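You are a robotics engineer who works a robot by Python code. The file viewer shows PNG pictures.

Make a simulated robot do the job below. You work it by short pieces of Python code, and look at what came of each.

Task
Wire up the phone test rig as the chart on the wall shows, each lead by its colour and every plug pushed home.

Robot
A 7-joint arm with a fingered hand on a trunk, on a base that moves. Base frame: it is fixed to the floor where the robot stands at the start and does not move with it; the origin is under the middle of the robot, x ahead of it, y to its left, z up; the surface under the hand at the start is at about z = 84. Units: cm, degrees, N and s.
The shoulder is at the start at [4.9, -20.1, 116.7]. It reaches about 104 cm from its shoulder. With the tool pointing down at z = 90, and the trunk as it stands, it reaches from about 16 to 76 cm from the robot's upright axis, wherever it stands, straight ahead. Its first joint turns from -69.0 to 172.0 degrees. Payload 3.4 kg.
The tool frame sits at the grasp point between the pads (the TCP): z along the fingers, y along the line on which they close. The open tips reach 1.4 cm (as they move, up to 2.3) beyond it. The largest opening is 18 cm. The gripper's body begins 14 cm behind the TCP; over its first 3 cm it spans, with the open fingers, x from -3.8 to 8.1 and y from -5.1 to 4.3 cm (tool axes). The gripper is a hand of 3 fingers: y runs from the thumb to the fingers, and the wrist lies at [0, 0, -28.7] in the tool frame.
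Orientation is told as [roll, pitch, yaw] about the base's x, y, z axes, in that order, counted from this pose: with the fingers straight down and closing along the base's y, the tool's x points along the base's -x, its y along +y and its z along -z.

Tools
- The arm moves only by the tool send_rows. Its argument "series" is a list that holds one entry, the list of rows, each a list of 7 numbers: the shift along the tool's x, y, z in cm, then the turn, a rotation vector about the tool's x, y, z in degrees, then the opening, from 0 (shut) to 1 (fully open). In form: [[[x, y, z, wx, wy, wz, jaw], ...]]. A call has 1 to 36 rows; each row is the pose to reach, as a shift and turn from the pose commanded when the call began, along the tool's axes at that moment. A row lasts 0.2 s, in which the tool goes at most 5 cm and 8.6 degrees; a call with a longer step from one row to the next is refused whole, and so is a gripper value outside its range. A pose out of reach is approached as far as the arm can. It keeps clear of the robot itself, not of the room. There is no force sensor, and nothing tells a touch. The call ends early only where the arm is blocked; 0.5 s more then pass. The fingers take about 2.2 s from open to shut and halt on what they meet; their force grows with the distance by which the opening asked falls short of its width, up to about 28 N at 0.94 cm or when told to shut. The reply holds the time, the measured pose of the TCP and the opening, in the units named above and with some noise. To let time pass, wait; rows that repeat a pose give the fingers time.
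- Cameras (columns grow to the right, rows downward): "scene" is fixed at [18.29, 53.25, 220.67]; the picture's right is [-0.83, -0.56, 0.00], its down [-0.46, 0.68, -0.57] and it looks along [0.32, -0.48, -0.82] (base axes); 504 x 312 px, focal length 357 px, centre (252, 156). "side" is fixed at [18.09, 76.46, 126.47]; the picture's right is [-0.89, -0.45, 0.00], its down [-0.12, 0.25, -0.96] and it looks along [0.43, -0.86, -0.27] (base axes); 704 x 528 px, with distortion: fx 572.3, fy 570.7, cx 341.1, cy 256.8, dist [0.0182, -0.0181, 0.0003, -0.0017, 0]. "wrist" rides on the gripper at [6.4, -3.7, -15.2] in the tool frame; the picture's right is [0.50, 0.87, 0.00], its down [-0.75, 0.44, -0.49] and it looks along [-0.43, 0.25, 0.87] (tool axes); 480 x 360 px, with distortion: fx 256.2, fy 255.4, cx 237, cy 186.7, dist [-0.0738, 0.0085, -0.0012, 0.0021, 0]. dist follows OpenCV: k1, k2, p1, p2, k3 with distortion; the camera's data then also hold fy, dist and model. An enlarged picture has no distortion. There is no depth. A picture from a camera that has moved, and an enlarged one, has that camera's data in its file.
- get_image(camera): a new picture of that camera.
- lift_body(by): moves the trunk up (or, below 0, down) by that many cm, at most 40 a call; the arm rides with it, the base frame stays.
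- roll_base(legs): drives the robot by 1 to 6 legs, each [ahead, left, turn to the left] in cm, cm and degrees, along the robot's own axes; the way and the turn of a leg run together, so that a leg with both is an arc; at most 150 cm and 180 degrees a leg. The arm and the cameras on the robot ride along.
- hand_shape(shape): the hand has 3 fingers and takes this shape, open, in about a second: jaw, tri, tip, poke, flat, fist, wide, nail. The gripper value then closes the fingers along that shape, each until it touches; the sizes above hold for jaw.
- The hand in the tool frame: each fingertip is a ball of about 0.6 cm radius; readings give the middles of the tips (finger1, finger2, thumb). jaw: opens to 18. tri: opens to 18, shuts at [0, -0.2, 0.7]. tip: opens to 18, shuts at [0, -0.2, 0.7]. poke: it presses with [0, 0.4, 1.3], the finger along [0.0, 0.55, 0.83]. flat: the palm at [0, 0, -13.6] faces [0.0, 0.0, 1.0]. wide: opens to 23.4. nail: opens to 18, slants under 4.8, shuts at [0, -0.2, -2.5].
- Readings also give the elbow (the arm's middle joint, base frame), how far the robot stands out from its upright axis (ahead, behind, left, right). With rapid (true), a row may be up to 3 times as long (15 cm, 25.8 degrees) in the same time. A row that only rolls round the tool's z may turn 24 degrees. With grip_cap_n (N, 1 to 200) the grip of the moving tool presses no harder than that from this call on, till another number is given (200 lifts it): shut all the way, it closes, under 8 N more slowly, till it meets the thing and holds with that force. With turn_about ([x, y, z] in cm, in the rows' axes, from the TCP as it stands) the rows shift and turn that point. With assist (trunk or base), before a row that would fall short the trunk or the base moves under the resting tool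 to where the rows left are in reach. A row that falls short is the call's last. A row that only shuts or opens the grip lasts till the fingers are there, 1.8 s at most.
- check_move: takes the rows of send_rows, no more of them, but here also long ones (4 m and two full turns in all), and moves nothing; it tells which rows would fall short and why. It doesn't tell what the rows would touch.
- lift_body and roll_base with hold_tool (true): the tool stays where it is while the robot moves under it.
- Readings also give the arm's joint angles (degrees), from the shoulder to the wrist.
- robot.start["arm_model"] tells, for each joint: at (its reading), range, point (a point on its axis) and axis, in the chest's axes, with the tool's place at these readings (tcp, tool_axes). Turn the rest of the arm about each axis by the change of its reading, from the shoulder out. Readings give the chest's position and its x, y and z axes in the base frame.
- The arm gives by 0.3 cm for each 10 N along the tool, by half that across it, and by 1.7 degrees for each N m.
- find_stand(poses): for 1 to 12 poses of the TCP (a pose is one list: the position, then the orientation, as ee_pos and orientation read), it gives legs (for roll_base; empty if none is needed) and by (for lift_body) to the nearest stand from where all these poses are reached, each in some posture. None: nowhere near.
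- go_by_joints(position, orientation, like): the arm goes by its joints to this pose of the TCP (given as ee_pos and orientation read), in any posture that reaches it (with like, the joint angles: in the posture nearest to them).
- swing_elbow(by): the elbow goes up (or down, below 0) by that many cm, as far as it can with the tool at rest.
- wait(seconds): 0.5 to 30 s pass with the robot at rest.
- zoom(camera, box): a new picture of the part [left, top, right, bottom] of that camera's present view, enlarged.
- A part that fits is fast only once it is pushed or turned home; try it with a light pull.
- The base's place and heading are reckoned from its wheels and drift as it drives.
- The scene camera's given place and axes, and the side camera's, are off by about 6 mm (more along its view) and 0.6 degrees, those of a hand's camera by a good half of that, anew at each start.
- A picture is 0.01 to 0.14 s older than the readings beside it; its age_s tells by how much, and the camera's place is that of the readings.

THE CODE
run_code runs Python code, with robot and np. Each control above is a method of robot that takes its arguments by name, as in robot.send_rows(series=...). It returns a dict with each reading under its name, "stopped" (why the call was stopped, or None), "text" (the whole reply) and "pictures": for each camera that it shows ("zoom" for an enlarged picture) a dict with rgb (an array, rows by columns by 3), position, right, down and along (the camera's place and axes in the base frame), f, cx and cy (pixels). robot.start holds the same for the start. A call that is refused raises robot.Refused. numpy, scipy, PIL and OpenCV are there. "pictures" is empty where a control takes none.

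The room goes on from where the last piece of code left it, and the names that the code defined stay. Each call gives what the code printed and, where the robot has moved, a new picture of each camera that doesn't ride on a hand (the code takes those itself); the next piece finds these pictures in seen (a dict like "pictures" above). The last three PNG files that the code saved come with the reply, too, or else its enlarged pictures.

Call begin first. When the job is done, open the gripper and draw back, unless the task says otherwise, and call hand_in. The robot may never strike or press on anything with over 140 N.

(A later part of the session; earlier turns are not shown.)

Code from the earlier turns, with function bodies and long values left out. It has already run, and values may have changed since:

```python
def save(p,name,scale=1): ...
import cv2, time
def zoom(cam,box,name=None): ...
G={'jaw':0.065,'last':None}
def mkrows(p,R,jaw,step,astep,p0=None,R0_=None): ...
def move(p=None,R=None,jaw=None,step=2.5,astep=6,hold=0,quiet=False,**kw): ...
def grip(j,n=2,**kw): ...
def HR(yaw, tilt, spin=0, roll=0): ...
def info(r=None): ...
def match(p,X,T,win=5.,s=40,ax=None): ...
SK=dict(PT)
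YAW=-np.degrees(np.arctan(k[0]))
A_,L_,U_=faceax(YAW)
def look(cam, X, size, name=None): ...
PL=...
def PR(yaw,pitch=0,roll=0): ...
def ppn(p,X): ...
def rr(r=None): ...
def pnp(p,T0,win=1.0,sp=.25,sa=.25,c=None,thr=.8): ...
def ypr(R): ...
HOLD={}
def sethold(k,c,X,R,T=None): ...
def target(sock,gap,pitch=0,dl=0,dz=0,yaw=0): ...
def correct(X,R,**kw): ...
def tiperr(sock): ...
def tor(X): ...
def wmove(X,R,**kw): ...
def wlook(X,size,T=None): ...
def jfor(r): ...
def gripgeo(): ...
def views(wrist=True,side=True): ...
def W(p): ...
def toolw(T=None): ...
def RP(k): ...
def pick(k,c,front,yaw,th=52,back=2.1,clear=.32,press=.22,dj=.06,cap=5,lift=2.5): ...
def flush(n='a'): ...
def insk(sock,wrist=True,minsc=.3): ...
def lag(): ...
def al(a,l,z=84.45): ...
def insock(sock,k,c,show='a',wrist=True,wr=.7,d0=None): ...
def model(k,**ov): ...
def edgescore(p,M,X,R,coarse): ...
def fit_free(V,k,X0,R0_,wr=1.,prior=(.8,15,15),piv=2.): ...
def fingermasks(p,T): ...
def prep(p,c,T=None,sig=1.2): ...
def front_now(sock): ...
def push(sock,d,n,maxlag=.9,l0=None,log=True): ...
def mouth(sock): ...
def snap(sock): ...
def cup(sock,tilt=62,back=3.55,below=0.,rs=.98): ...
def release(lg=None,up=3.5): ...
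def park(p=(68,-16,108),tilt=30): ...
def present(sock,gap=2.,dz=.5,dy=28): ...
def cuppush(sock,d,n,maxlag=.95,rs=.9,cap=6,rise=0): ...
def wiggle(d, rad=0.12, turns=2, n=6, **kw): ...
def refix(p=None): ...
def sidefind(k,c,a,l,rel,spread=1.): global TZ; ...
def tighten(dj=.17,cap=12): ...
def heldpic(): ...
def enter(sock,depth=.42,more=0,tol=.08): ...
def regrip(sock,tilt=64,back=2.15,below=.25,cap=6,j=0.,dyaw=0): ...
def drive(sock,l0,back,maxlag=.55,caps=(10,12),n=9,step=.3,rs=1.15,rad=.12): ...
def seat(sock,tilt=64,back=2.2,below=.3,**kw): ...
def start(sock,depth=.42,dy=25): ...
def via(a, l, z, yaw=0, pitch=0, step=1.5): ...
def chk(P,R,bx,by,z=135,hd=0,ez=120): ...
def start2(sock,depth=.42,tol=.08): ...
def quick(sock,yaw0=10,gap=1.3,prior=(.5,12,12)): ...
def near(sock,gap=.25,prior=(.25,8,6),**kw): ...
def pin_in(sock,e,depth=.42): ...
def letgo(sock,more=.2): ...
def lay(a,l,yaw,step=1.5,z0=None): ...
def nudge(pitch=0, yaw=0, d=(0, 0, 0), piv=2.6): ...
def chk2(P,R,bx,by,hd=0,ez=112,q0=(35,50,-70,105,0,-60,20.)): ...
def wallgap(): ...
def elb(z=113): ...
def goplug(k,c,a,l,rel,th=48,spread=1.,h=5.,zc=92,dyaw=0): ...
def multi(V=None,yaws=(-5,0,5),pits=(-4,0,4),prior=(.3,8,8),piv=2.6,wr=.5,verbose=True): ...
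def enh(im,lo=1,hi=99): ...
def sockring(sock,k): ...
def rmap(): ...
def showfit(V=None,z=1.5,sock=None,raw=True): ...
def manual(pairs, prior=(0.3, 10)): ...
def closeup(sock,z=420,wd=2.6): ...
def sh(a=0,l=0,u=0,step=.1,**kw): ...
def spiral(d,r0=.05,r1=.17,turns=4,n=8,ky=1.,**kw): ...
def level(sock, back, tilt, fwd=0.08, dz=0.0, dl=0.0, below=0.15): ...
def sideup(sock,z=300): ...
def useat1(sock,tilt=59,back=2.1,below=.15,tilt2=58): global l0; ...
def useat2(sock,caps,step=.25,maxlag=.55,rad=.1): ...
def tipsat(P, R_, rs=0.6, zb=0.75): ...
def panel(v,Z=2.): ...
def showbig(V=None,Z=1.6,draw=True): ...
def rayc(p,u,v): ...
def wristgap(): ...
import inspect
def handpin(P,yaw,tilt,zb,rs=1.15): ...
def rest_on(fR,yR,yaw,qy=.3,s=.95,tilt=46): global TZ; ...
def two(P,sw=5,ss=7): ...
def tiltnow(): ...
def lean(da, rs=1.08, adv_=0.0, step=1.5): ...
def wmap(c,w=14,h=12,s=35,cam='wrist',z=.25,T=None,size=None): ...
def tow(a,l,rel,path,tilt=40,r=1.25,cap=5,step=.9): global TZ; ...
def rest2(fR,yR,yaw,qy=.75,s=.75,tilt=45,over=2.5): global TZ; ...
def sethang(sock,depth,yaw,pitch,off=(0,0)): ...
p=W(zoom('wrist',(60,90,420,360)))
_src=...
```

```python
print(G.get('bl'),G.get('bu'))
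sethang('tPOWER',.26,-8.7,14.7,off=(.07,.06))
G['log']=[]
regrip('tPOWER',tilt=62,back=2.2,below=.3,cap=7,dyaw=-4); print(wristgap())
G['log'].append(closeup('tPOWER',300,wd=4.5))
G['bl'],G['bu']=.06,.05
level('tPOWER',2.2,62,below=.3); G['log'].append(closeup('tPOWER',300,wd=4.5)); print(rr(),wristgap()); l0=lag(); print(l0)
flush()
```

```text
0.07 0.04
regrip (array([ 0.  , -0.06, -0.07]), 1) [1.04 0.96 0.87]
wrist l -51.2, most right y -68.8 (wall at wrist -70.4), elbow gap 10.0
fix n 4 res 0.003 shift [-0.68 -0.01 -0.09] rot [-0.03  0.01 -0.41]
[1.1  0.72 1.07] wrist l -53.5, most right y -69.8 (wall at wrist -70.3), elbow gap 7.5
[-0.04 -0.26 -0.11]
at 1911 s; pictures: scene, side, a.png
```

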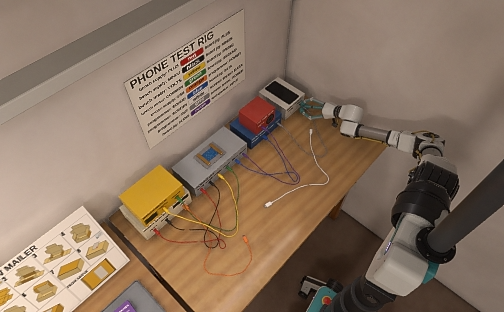

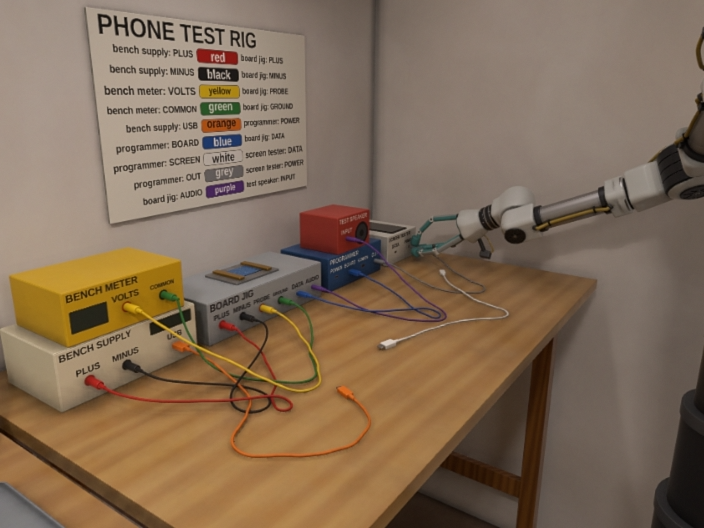

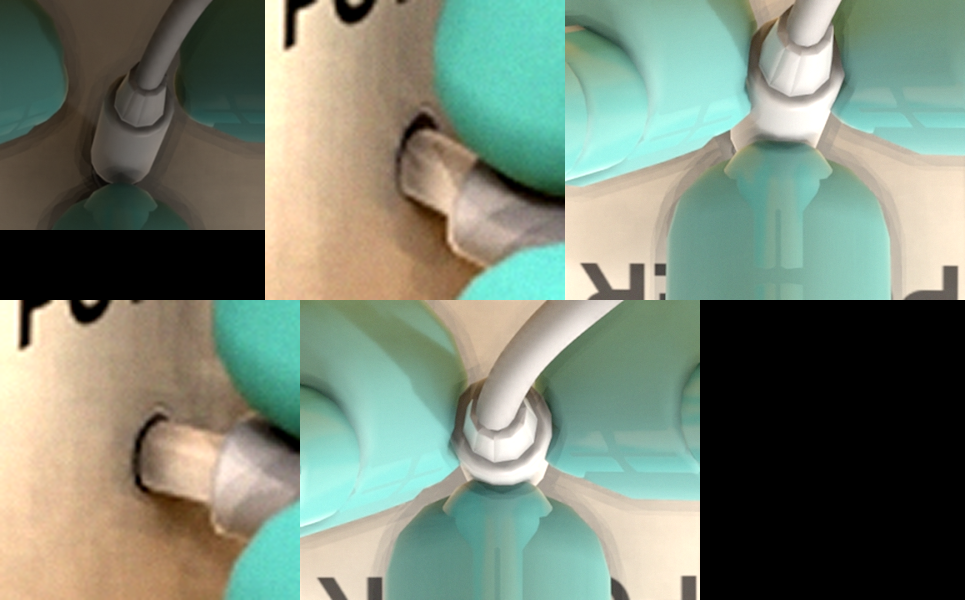

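```python
G['log']=[]
lg=drive('tPOWER',l0,2.2,maxlag=.5); G['log']=G['log'][:1]+G['log'][-2:]
flush()
```

```text
fix n 4 res 0.003 shift [-0.81 -0.05 -0.1 ] rot [-0.03  0.   -0.4 ]
  gap 0.25 lag [0.03 0.01 0.09] lz [ 0.05 -0.26] [1.1  0.61 0.78]
fix n 4 res 0.002 shift [-0.77 -0.06 -0.19] rot [-0.03  0.   -0.4 ]
  gap 0.15 lag [-0.18  0.04  0.11] lz [-0.01 -0.25] [1.08 0.61 0.78]
fix n 4 res 0.002 shift [-0.78 -0.1  -0.04] rot [ 0.02 -0.01 -0.4 ]
  gap 0.01 lag [-0.34  0.03  0.15] lz [-0.03 -0.21] [1.05 0.52 1.  ]
fix n 4 res 0.001 shift [-0.75 -0.03 -0.19] rot [ 0.    0.   -0.39]
  gap -0.12 lag [-0.5   0.    0.17] lz [-0.05 -0.19] [1.06 0.52 1.  ]
fix n 4 res 0.002 shift [-0.71 -0.08 -0.13] rot [-0.02  0.01 -0.41]
  gap -0.49 lag [-0.43  0.05  0.19] lz [-0.   -0.16] [1.07 0.52 0.92]
fix n 4 res 0.002 shift [-0.75 -0.01 -0.12] rot [-0.03  0.   -0.4 ]
  gap -0.57 lag [-0.65  0.04  0.21] lz [-0.02 -0.14] [1.06 0.52 0.92]
at 1932 s; pictures: scene, side, a.png
```

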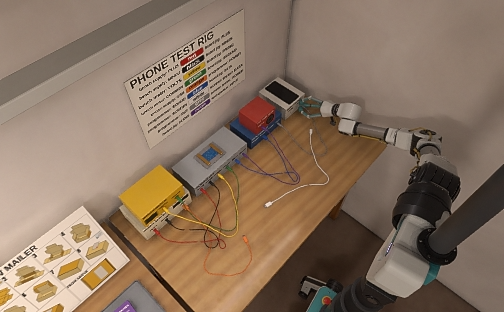

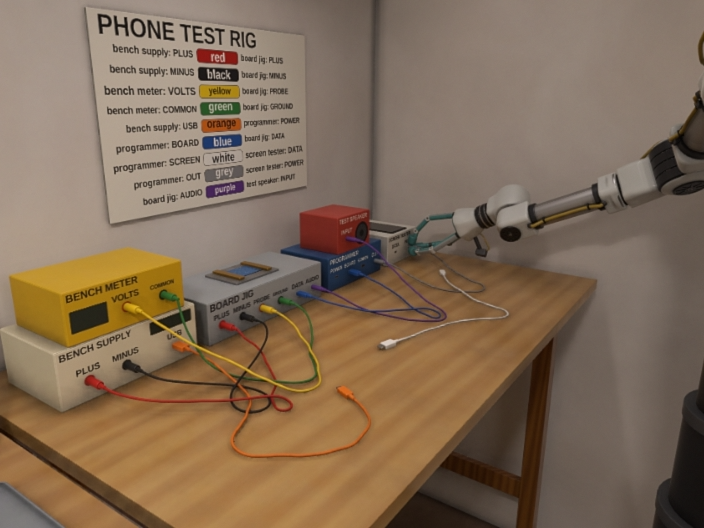

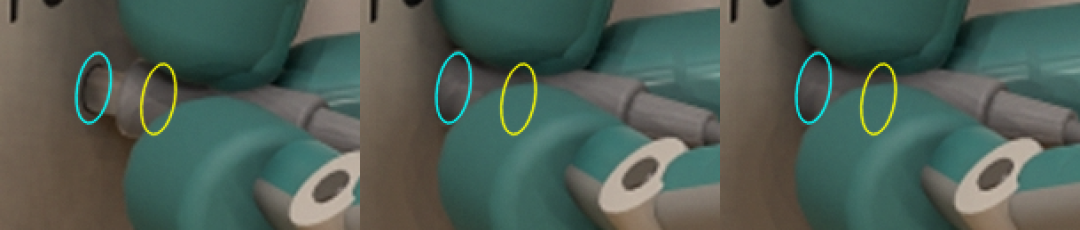

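```python
G['log']=[]
release(lg); g=insk('tPOWER'); G['log'].append(sideup('tPOWER',230)); G['log'].append(sideup('pOUT',230)); flush(); print(wristgap())
```

```text
tPOWER gap 0.11 (depth 0.83) yaw -0.4 pitch 1.1 roll -0.0 off [ 0.01 -0.  ] [0.54, 0.33] [0.0, 0.0]
wrist l -53.6, most right y -69.7 (wall at wrist -69.9), elbow gap 5.2
at 1938 s; pictures: scene, side, a.png
```

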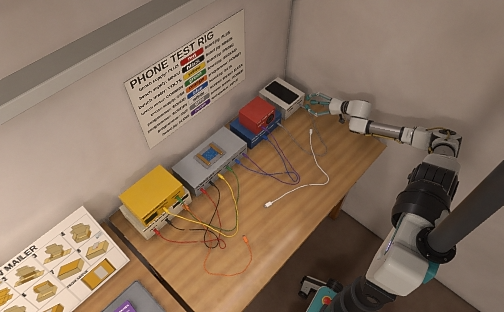

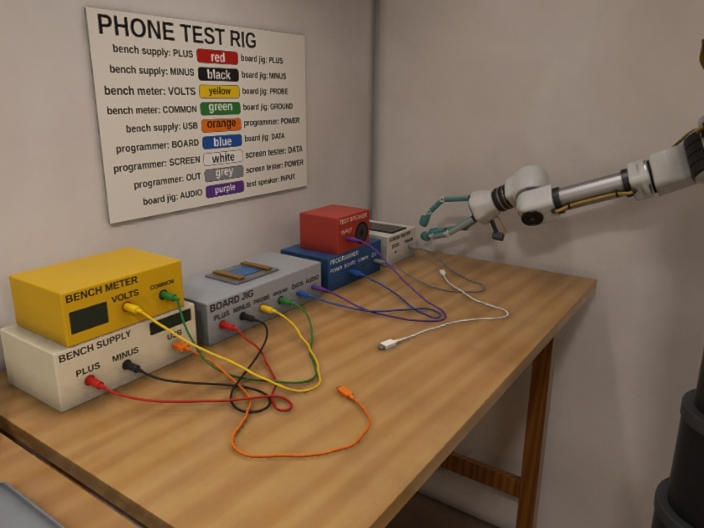

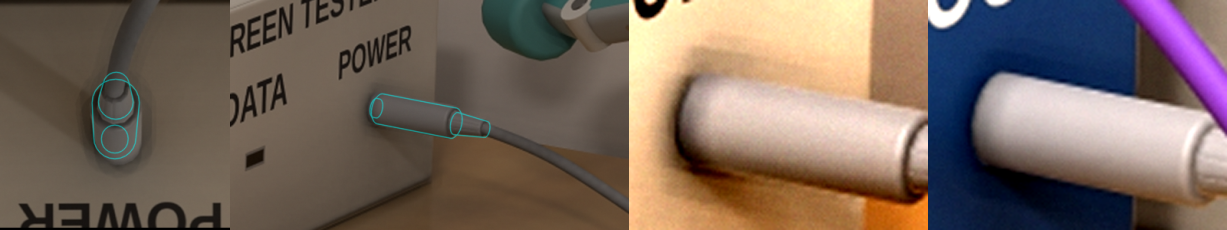

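```python
def peekpose(sock,rel=-80,tilt=25,da=4.,dz=7.,dl=3.):
    return SK[sock]-A_*da+U_*dz+L_*dl,HR(YAW+rel,tilt,-30)
move(G['p']+[0,0,4]-A_*3+L_*4,quiet=True); elb(108)
p_,R_=peekpose('tPOWER',dl=1,dz=8)
print(robot.check_move(series=[mkrows(tor(p_),G['T'][0].T@R_,G['jaw'],50,90)])['text'][:400])
print(robot.start['arm_model'].keys() if isinstance(robot.start['arm_model'],dict) else '', [j['range'] for j in robot.start['arm_model']['joints']] if 'joints' in robot.start['arm_model'] else robot.start['arm_model'])
```

```text
[-16.1, 45.0, 17.8, 102.9, 38.3, -33.7, -49.9] el [1.26, -44.56, 108.55] out [60.0, 28.6, 27.1, 68.5] base [2.94, 3.28, 0.6] ch [3.46, 2.56, 134.7]
every row is in reach
fingertips at the last pose, as now bent (base frame): [[67.4, -62.6, 94.1], [66.0, -64.8, 95.2], [64.6, -62.7, 94.2]]
dict_keys(['at', 'range', 'point', 'axis', 'slides', 'tcp', 'tool_axes']) {'at': [8.07, 131.1, 10.15, 103.45, -47.42, 91.1, 106.83], 'range': [[-66.0, 170.0], [-23.0, 147.0], [-147.0, 147.0], [2.0, 144.0], [-164.0, 164.0], [-115.0, 115.0], [-172.0, 172.0]], 'point': [[1.77, -12.0, -0.09], [1.76, -19.49, -0.06], [0.68, -28.15, 7.5], [1.21, -47.98, 26.0], [12.44, -46.96, 29.52], [33.52, -33.65, 31.96], [34.07, -33.7, 26.48]], 'axis': [[-0.0005, -1.0, 0.0052], [-0.9898, -0.0002, -0.1424], [-0.094, -0.7501, 0.6546], [-0.2798, 0.6509, 0.7057], [0.9511, 0.288, 0.1114], [-0.2856, 0.9576, -0.0377], [0.0993, -0.0095, -0.995]], 'slides': [False, False, False, False, False, False, False], 'tcp': [36.37, -33.92, 3.38], 'tool_axes': [[-0.9951, 0.0017, -0.0993], [0.0027, 1.0, -0.0093], [0.0993, -0.0095, -0.995]]}
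at 1941 s; pictures: scene, side
```

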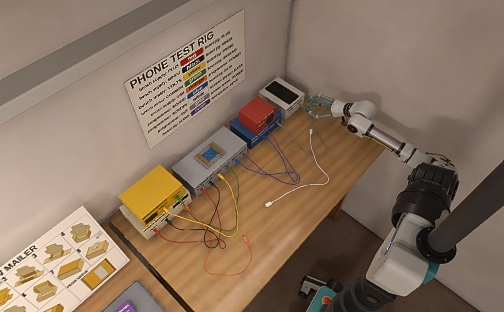

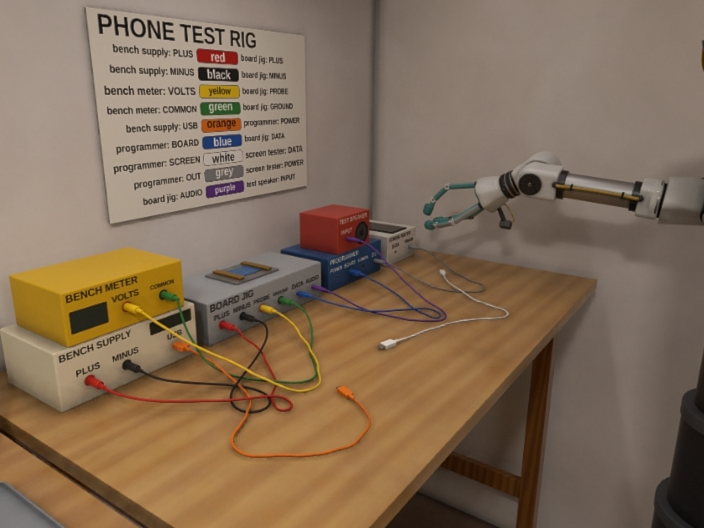

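```python
wmove(al(68,-50,97),HR(YAW-30,40,-30),quiet=True)
wmove(p_,R_,quiet=True); info(); print(wristgap())
def peek(sock,size=3.6,T=None,z=400):
    v=wlook(SK[sock]-A_*.9,size,T); d=v['position']-SK[sock]; print(sock,'angle off panel %.0f dist %.0f'%(np.degrees(np.arcsin(-d@A_/np.linalg.norm(d))),np.linalg.norm(d)))
    im=v['rgb']/255.; g_=(np.clip(im/np.percentile(im.max(2),98),0,1)**.8*255).astype('u1'); o=cv2.resize(g_,(z*4//3,z),interpolation=cv2.INTER_CUBIC); cv2.putText(o,sock,(5,18),0,.6,(0,255,0),2); return o
a=robot.get_image(camera='wrist')['pictures']['wrist']['rgb']
save(np.hstack([cv2.resize(a,(533,400)),peek('tPOWER')]),'a.png')
```

```text
[48.4, 30.7, -8.3, 52.1, 2.2, -94.0, 12.9] el [32.75, -35.51, 114.99] out [68.2, 28.6, 27.1, 70.9] base [2.96, 3.29, 0.5] ch [3.84, 2.69, 134.72]
wrist l -40.5, most right y -67.6 (wall at wrist -73.9), elbow gap 24.3
tPOWER angle off panel 15 dist 25
at 1946 s; pictures: scene, side, a.png
```

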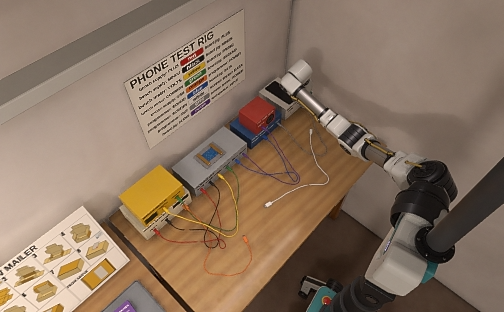

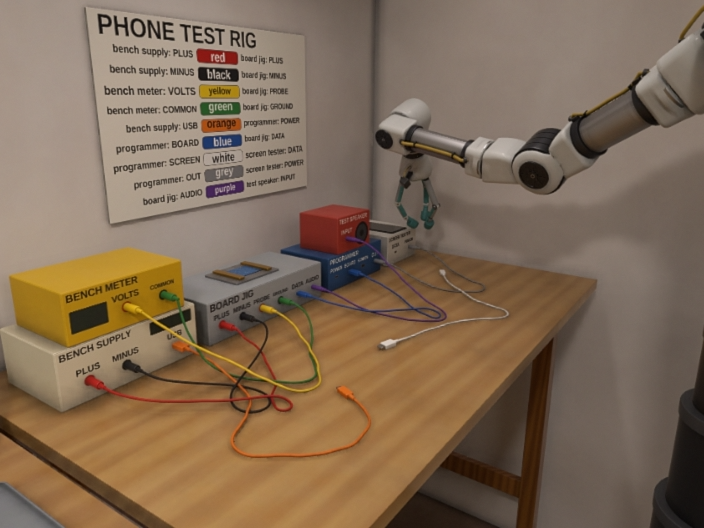

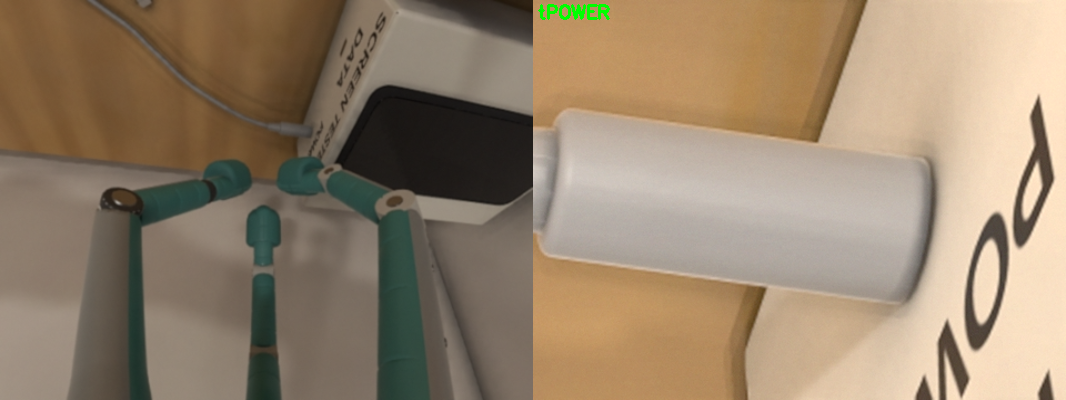

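```python
wmove(p_+A_*4+U_*.5,R_,quiet=True); i1=peek('tPOWER')
wmove(p_+A_*4+U_*.5+L_*6+U_*3,R_,quiet=True); info()
a=robot.get_image(camera='wrist')['pictures']['wrist']['rgb']
save(np.hstack([i1,cv2.resize(a,(533,400))]),'a.png')
```

```text
tPOWER angle off panel 6 dist 24
[57.0, 25.5, -12.3, 45.5, 0.0, -95.7, 15.4] el [36.63, -32.11, 118.0] out [73.1, 28.6, 27.1, 65.6] base [2.94, 3.28, 0.6] ch [3.8, 2.91, 134.75]
at 1949 s; pictures: scene, side, a.png
```

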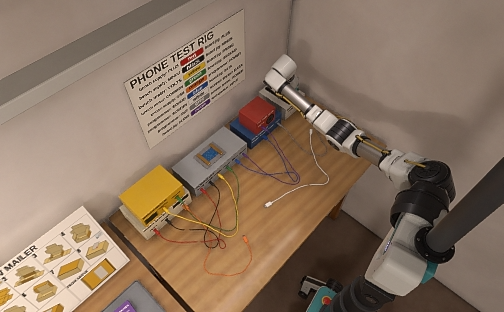

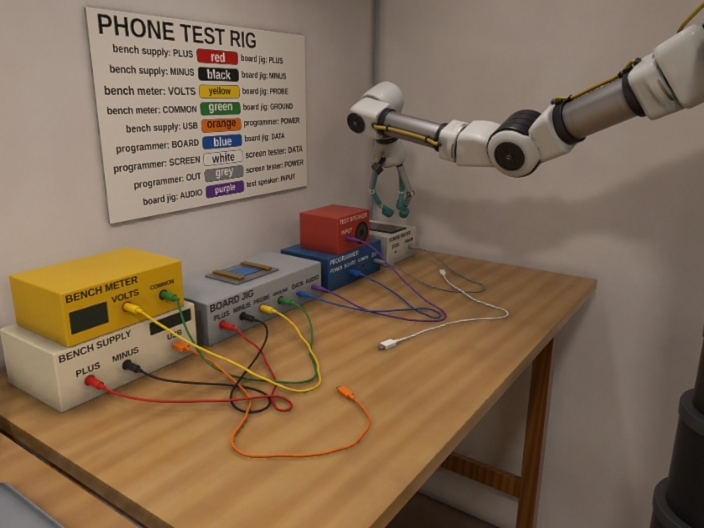

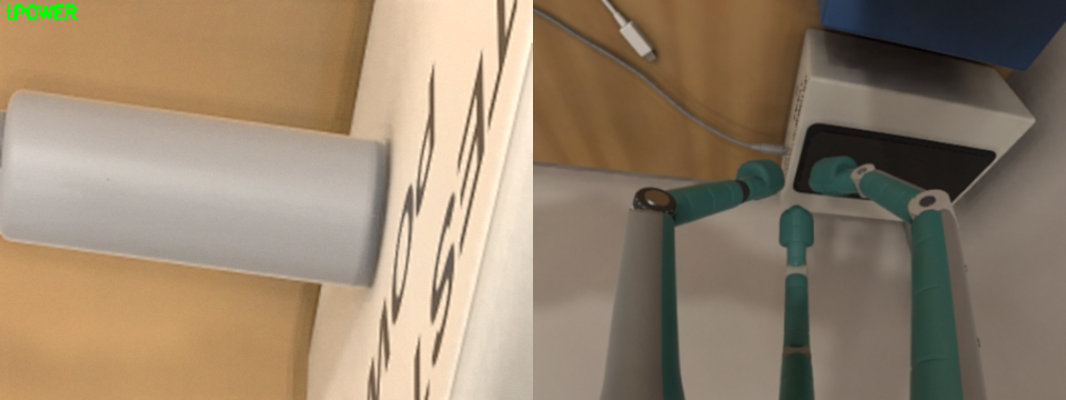

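```python
wmove(al(68,-47,99),HR(YAW-60,35,-30),quiet=True); info()
f,y=goplug('C','white',64.75,-47.05,-58,th=50,spread=.5,h=4.5,zc=93)
print(f@A_,f@L_,y-YAW, wristgap())
save(wmap((64,-46),w=16,h=14,s=32),'b.png')
```

```text
[25.0, 31.8, -3.2, 93.4, -1.0, -102.1, 2.0] el [22.6, -36.72, 106.22] out [60.8, 28.6, 27.1, 63.9] base [2.92, 3.29, 0.6] ch [3.67, 2.7, 134.84]
side: a,l 64.7 -46.7 rel yaw -56.9 score 0.88
[5.4, 29.5, -8.3, 98.8, -18.2, -85.9, 15.3] el [11.85, -35.31, 101.21] out [56.1, 28.7, 27.1, 60.4] base [2.94, 3.28, 0.6] ch [3.57, 2.76, 134.71]
wall gap 21.4
plug [ 56.98 -55.85  84.31] (a,l 64.7 -46.7) yaw -65.9 score 0.94 {}
64.66783874355824 -46.72501149871167 -57.3262669404467 wrist l -26.7, most right y -57.1 (wall at wrist -71.2), elbow gap 21.4
at 1952 s; pictures: scene, side, a.png, b.png
```

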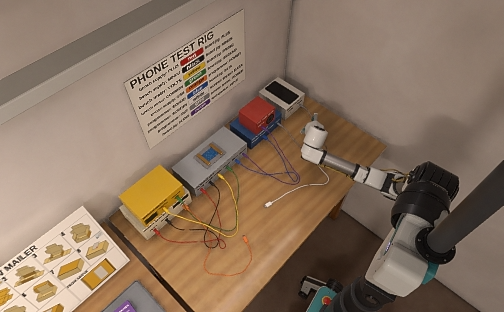

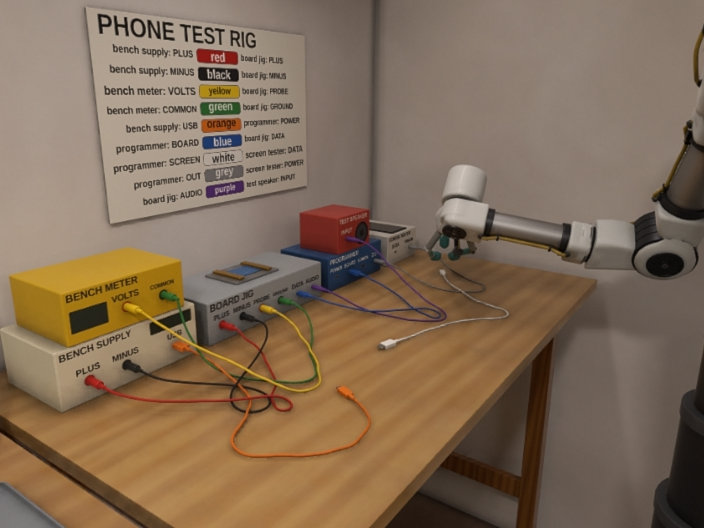

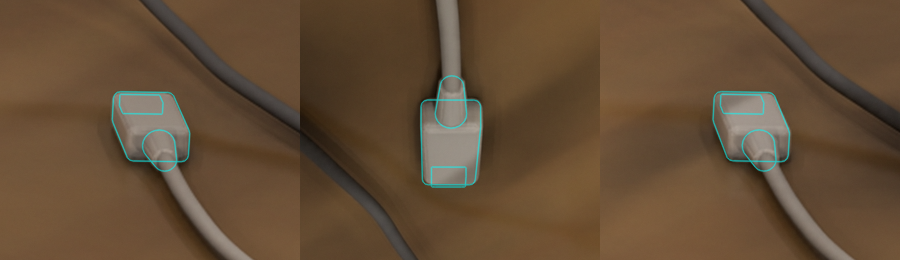

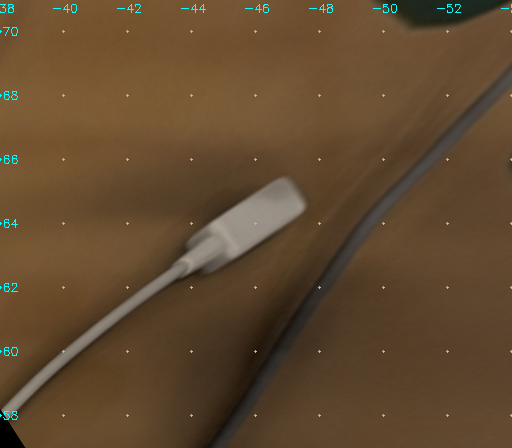

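```python
G['pics']=[]; G['bl'],G['bu']=.07,.04
pick('C','white',f,y,th=50,back=2.1,press=.3,dj=.1,cap=5,lift=1.5)
via(69,-46.5,87.6,yaw=-35,step=1.5)
via(74,-46.5,87.4,yaw=-10,step=1.5)
G['wide']=False
quick('tDATA',yaw0=0,gap=1.2,prior=(.3,8,8))
print(rr(),tiperr('tDATA'),wristgap(),G['nfix'])
save(showfit(sock='tDATA'),'b.png')
```

```text
centre 0.13 axial -0.33 yaw 0.5 sc 1.05; ez 0.01 down [-0.06 -0.18  0.41] [0.81 2.82 0.73] [1.78 1.86 1.62]
closed [1.3  0.47 1.08] lifted [1.2  0.79 1.31]
via 69 -46.5 87.6 [1.2  0.79 1.31]
via 74 -46.5 87.4 [1.28 0.79 1.31]
  in hand [-0.1  -0.1  -0.13] [-2.72 -4.  ] ypr [-4.33 -2.91 -2.04] [0.29, -0.03]
  pinch 1.93 behind, 0.46 above axis; top tip 1.14 behind, 1.65 above; lean 50.5
  tip depth,left,up [-1.26 -0.59 -0.25] r [1.28 0.79 1.31]
[1.28 0.79 1.31] [-1.26 -0.59 -0.25] wrist l -46.8, most right y -63.3 (wall at wrist -70.9), elbow gap 6.9 8
at 1967 s; pictures: scene, side, a.png, b.png
```

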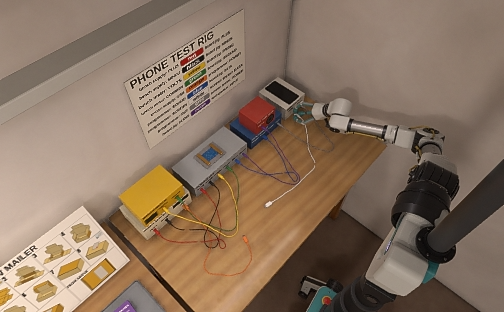

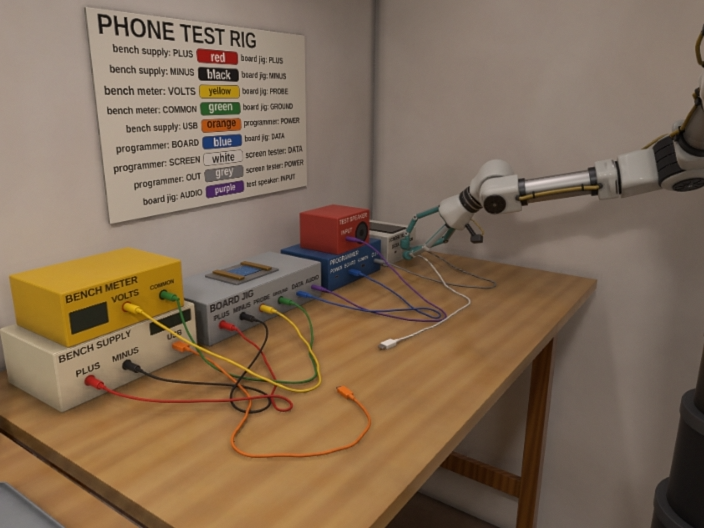

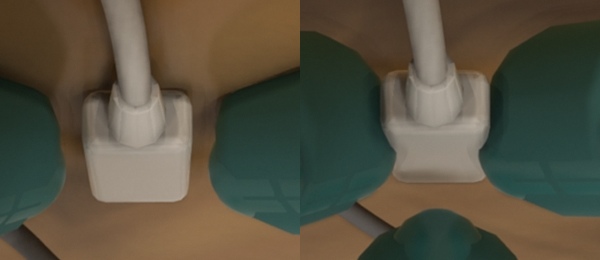

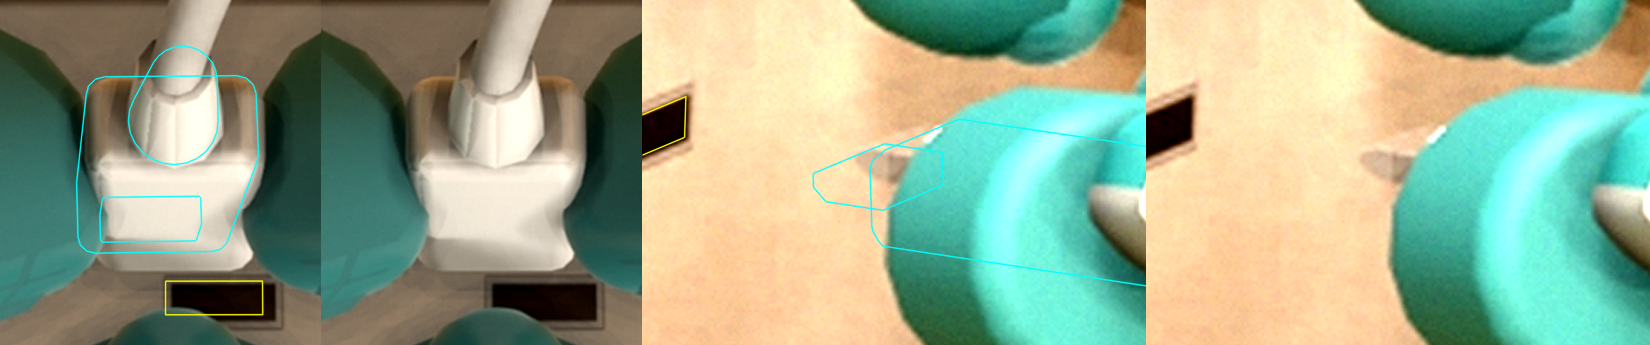

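```python
nudge(pitch=3.3,yaw=4,d=(-.53,0,.13)); gripgeo(); print(ypr(G['plug'][1])-[YAW,0,0],tiltnow())
correct(*target('tDATA',.35,dl=.07,dz=.04,pitch=5),astep=4)
G['V']=views(); print(tiperr('tDATA'),G['nfix'],tiltnow())
save(showfit(sock='tDATA'),'b.png')
```

```text
pinch 1.37 behind, 0.29 above axis; top tip 0.51 behind, 1.44 above; lean 47.5
[-0.22  0.25 -1.83] 48.0
  tip depth,left,up [-0.37  0.08  0.06] r [1.28 0.79 1.31]
[-0.37  0.08  0.06] 6 52.77719598812792
at 1968 s; pictures: scene, side, b.png
```

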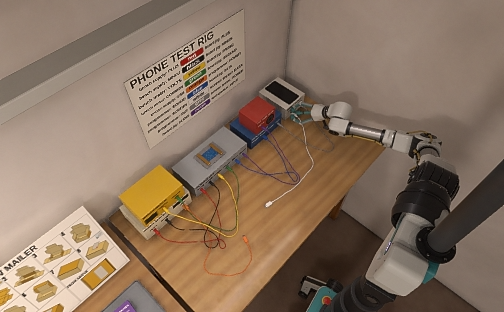

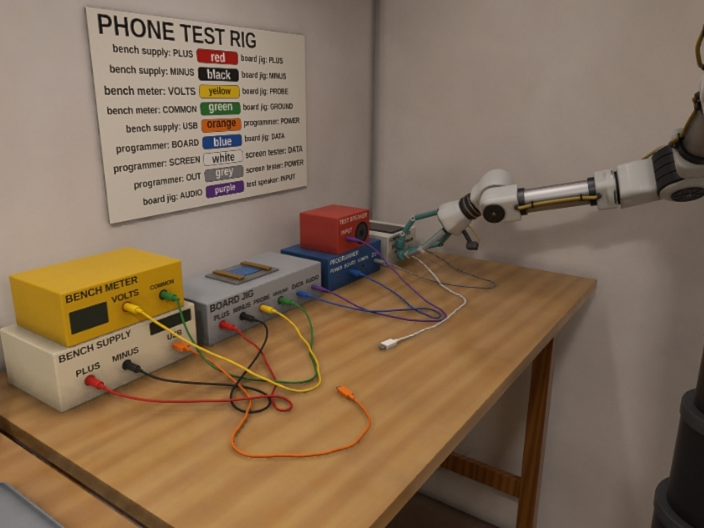

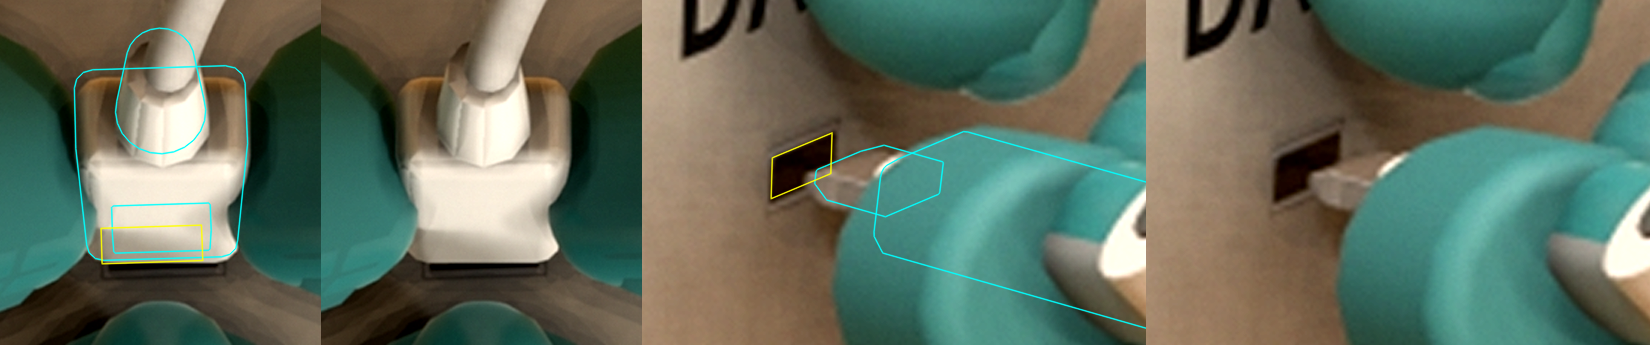

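```python
nudge(pitch=-1,d=(.06,0,.05))
sh(.2,-.01,0)
spiral(.4,r0=.02,r1=.07,turns=3)
G['V']=views(); print(tiperr('tDATA'),G['nfix'],lag())
save(showfit(sock='tDATA'),'b.png')
```

```text
tip depth,left,up [0.25 0.05 0.01] r [1.28 0.76 1.18]
[0.25 0.05 0.01] 6 [-0.01 -0.31 -0.13]
at 1974 s; pictures: scene, side, b.png
```

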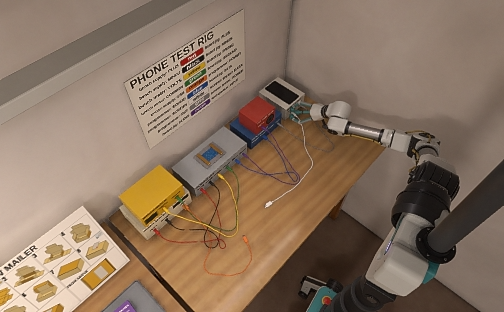

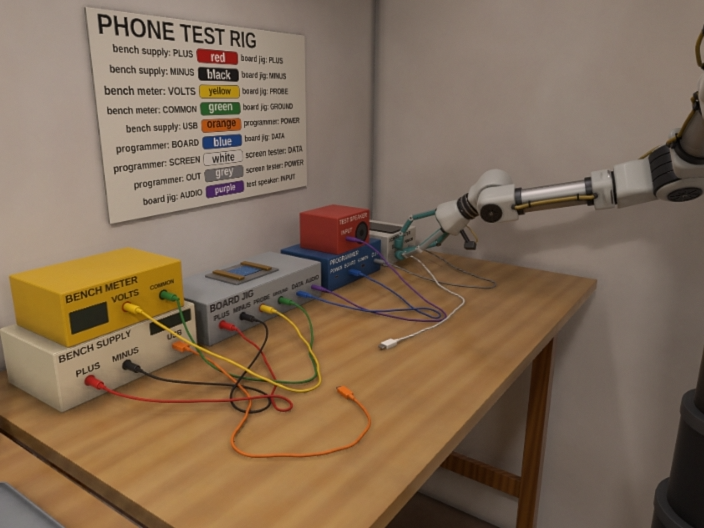

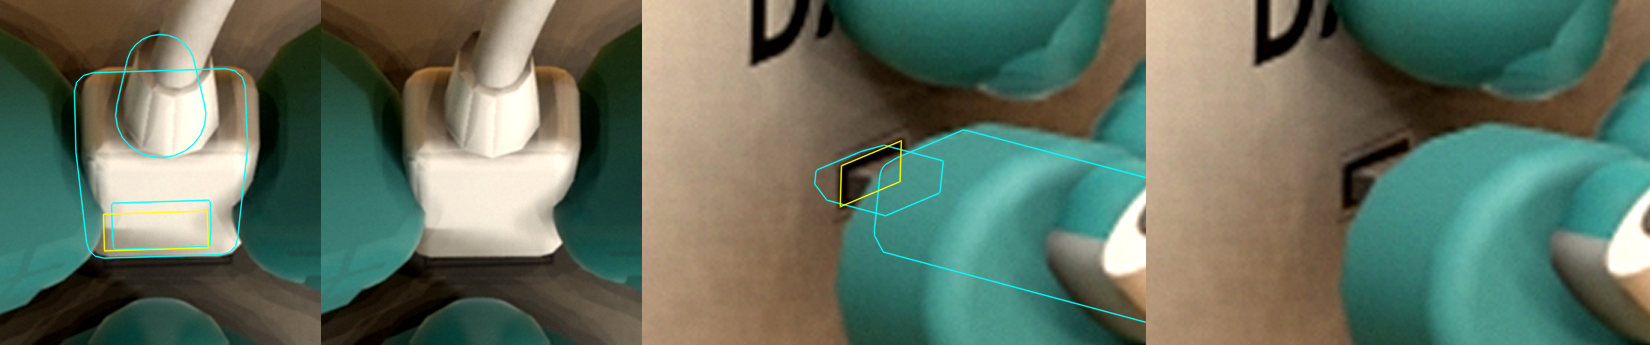

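```python
a=look('side',SK['tDATA'],3); u,v=ppn(a,SK['tDATA'][None])[0]; s=a['f']/((SK['tDATA']-a['position'])@a['along']); w=int(s*.7)
A1=cv2.resize(enh(a['rgb'][int(v)-w:int(v)+w,int(u)-w:int(u)+w]),(420,420),interpolation=cv2.INTER_CUBIC)
save(np.hstack([A1,closeup('tDATA',420,wd=2.6)]),'a.png'); print(rr(),s,a['rgb'].shape)
```

```text
[1.28 0.76 1.18] 45.85856775322625 (525, 704, 3)
at 1974 s; pictures: a.png
```

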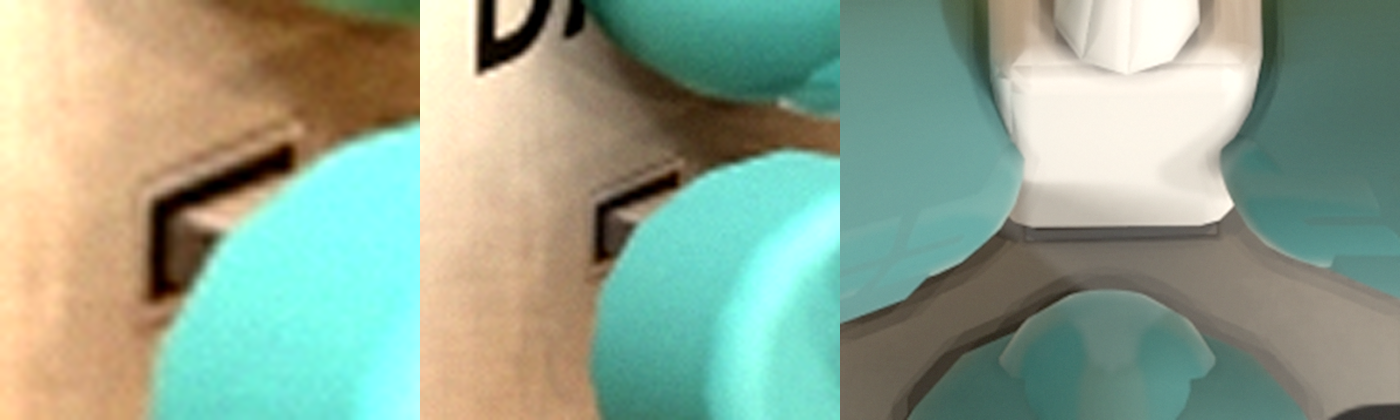

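```python
sh(0,0,.03); spiral(.12,r0=.03,r1=.05,turns=1)
G['log']=[closeup('tDATA',300,wd=4.5)]
grip(jfor(2.15),grip_cap_n=200); g=insk('tDATA')
G['log'].append(showfit(sock='tDATA',V=views(),z=1.3)); flush()
```

```text
tDATA gap 0.62 (depth 0.04) yaw -17.8 pitch 23.1 roll 9.1 off [0.06 0.03] [1.22, 0.27] [0.0, 0.01]
at 1979 s; pictures: scene, side, a.png
```

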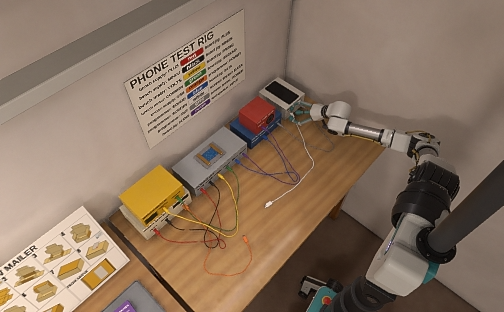

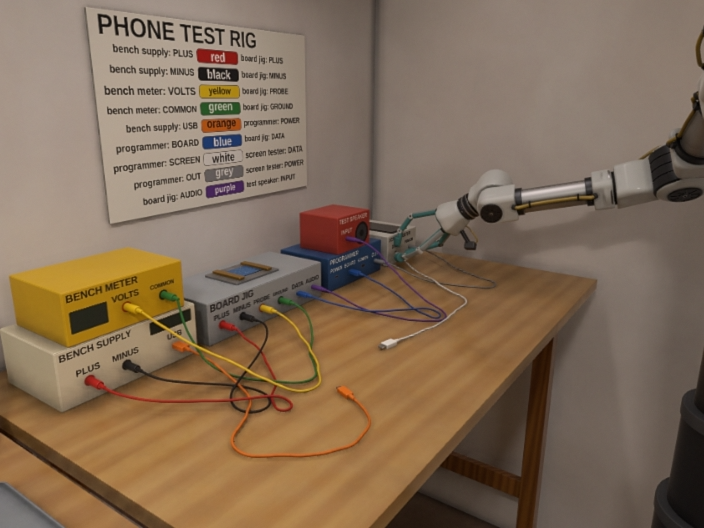

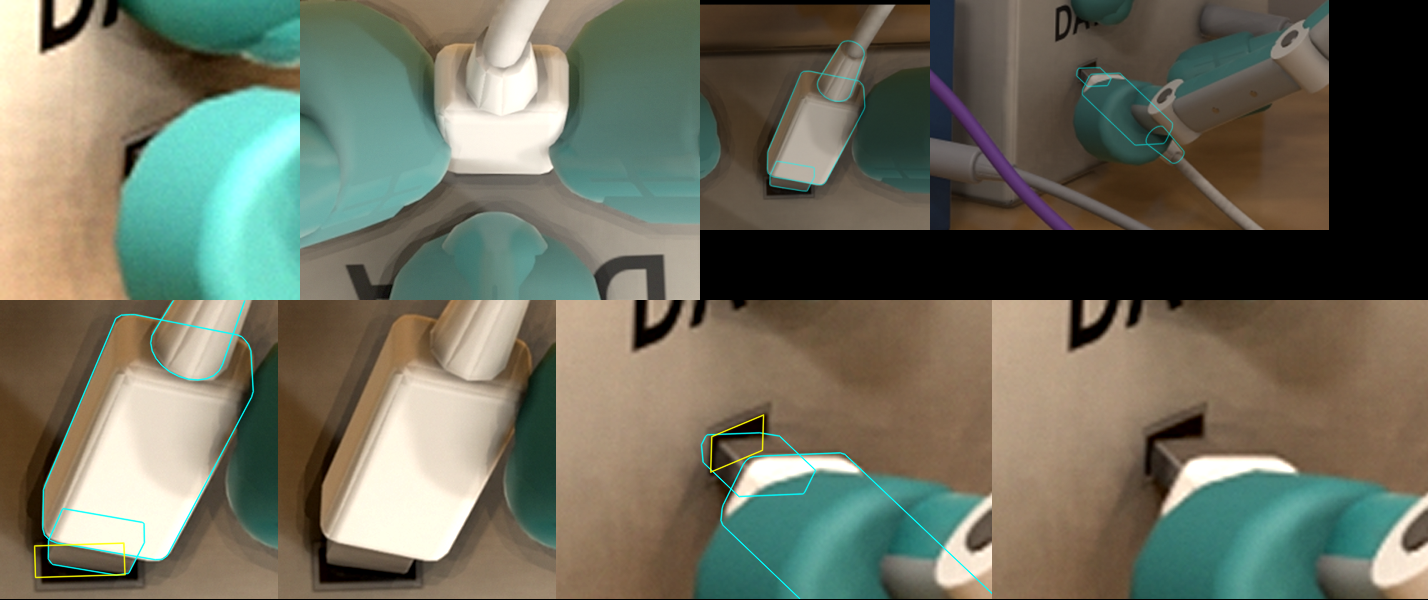

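```python
useat1('tDATA',tilt=61,back=2.15,below=.15,tilt2=58); flush()
```

```text
regrip (array([ 0.03, -0.04, -0.05]), 3) [1.21 0.89 1.09]
[1.21 0.59 1.12]
at 1986 s; pictures: scene, side, a.png
```

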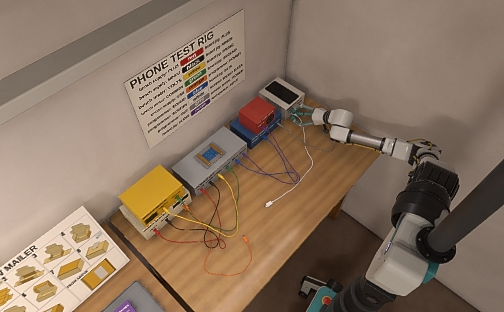

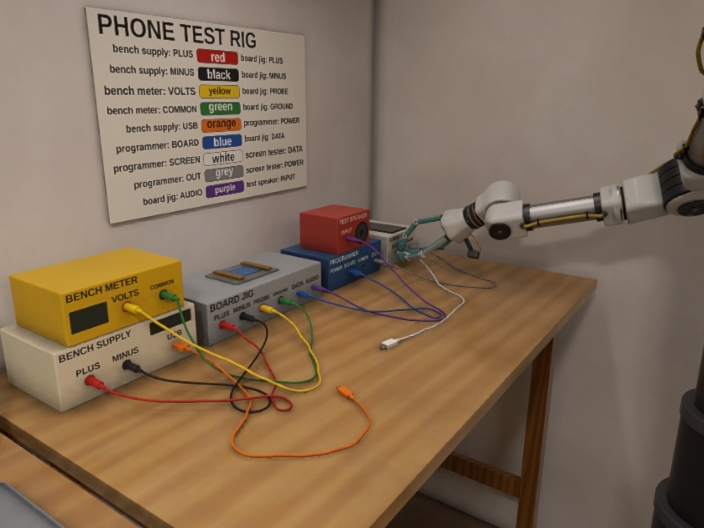

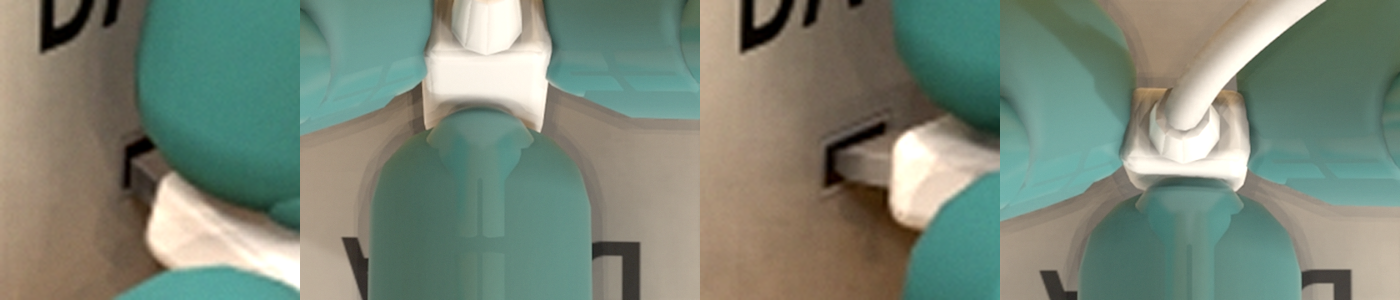

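```python
G['log']=[]; lg=useat2('tDATA',(12,14)); G['log'].append(closeup('tDATA',230,wd=4.5)); flush()
```

```text
[-0.1  -0.11  0.16] [1.23 0.35 1.03]
[-0.2  -0.07  0.18] [1.23 0.25 1.03]
at 1990 s; pictures: scene, side, a.png
```

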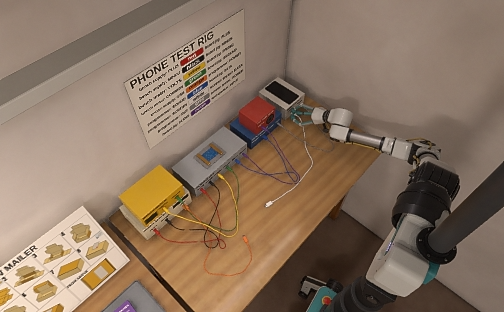

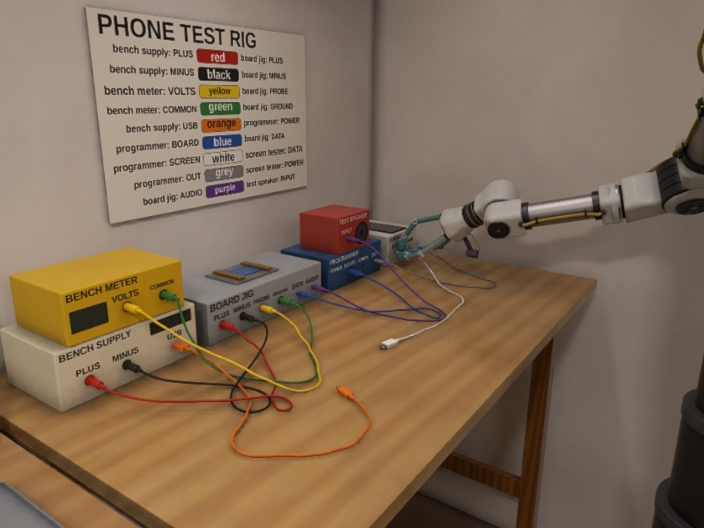

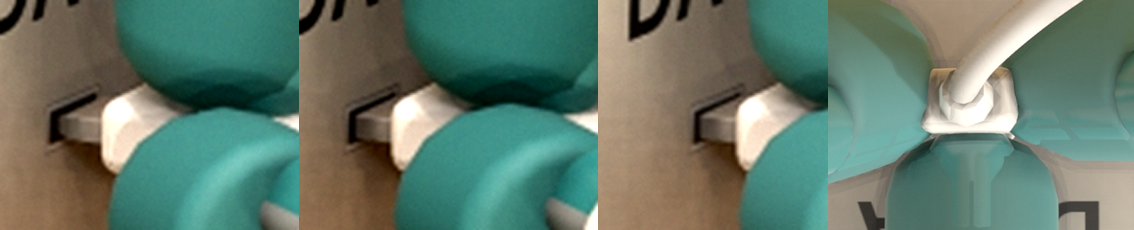

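```python
sh(0,.03,-.12); G['log']=[]; lg=useat2('tDATA',(15,16,17,18,18),maxlag=.6); G['log'].append(closeup('tDATA',230,wd=4.5)); flush()
```

```text
[-0.3  -0.03  0.3 ] [1.18 0.3  1.03]
[-0.41 -0.05  0.27] [1.18 0.43 1.03]
[-0.41 -0.04  0.27] [1.18 0.43 1.03]
[-0.5  -0.02  0.34] [1.18 0.21 1.03]
[-0.66 -0.    0.36] [1.18 0.21 1.03]
at 2003 s; pictures: scene, side, a.png
```

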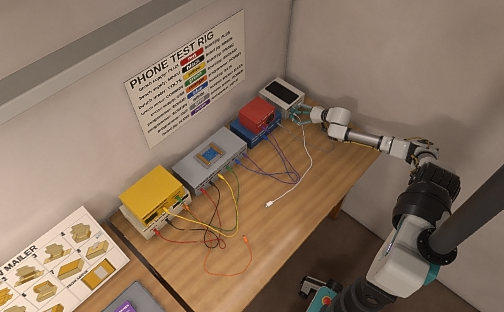

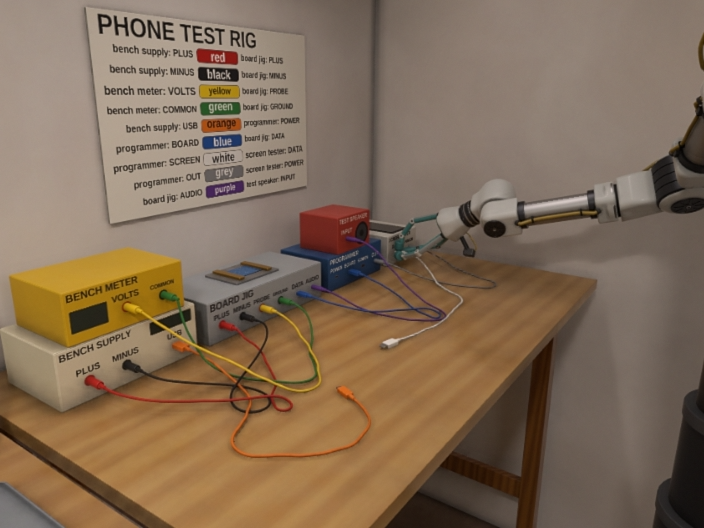

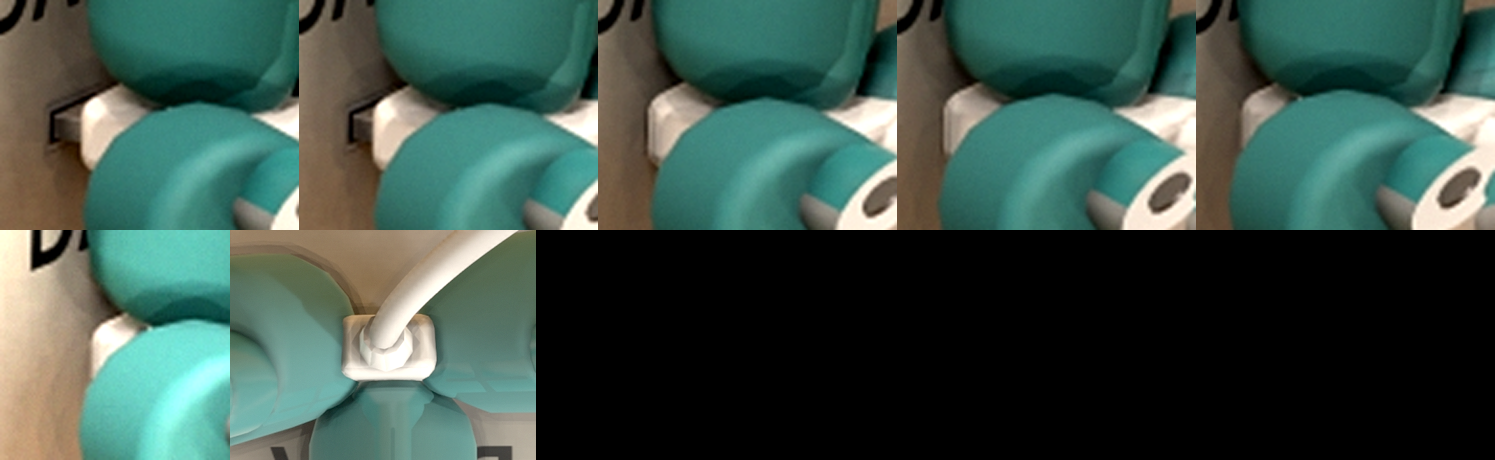

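```python
G['log']=[]; release(lg); g=insk('tDATA')
move(G['p']+[0,0,4]-A_*2,quiet=True); elb(108)
wmove(al(68,-46,98),HR(YAW-35,40,-30),quiet=True)
p_,R_=peekpose('tDATA',dl=-1,dz=9,da=.5); wmove(p_,R_,quiet=True); info()
G['log'].append(peek('tDATA',z=300)); flush()
```

```text
tDATA gap 0.02 (depth 0.64) yaw -1.4 pitch -0.0 roll -2.4 off [0.04 0.02] [0.7, 0.81] [0.0, 0.0]
[-11.8, 46.3, 13.1, 104.7, 34.1, -40.9, -43.8] el [3.36, -44.92, 108.5] out [61.9, 28.6, 27.1, 65.8] base [2.94, 3.29, 0.5] ch [3.43, 2.77, 134.68]
[55.3, 26.2, -12.6, 44.4, 0.6, -92.8, 16.0] el [36.21, -32.68, 116.88] out [72.6, 28.6, 27.1, 66.8] base [2.95, 3.29, 0.6] ch [3.83, 2.83, 134.67]
tDATA angle off panel 7 dist 24
at 2015 s; pictures: scene, side, a.png
```

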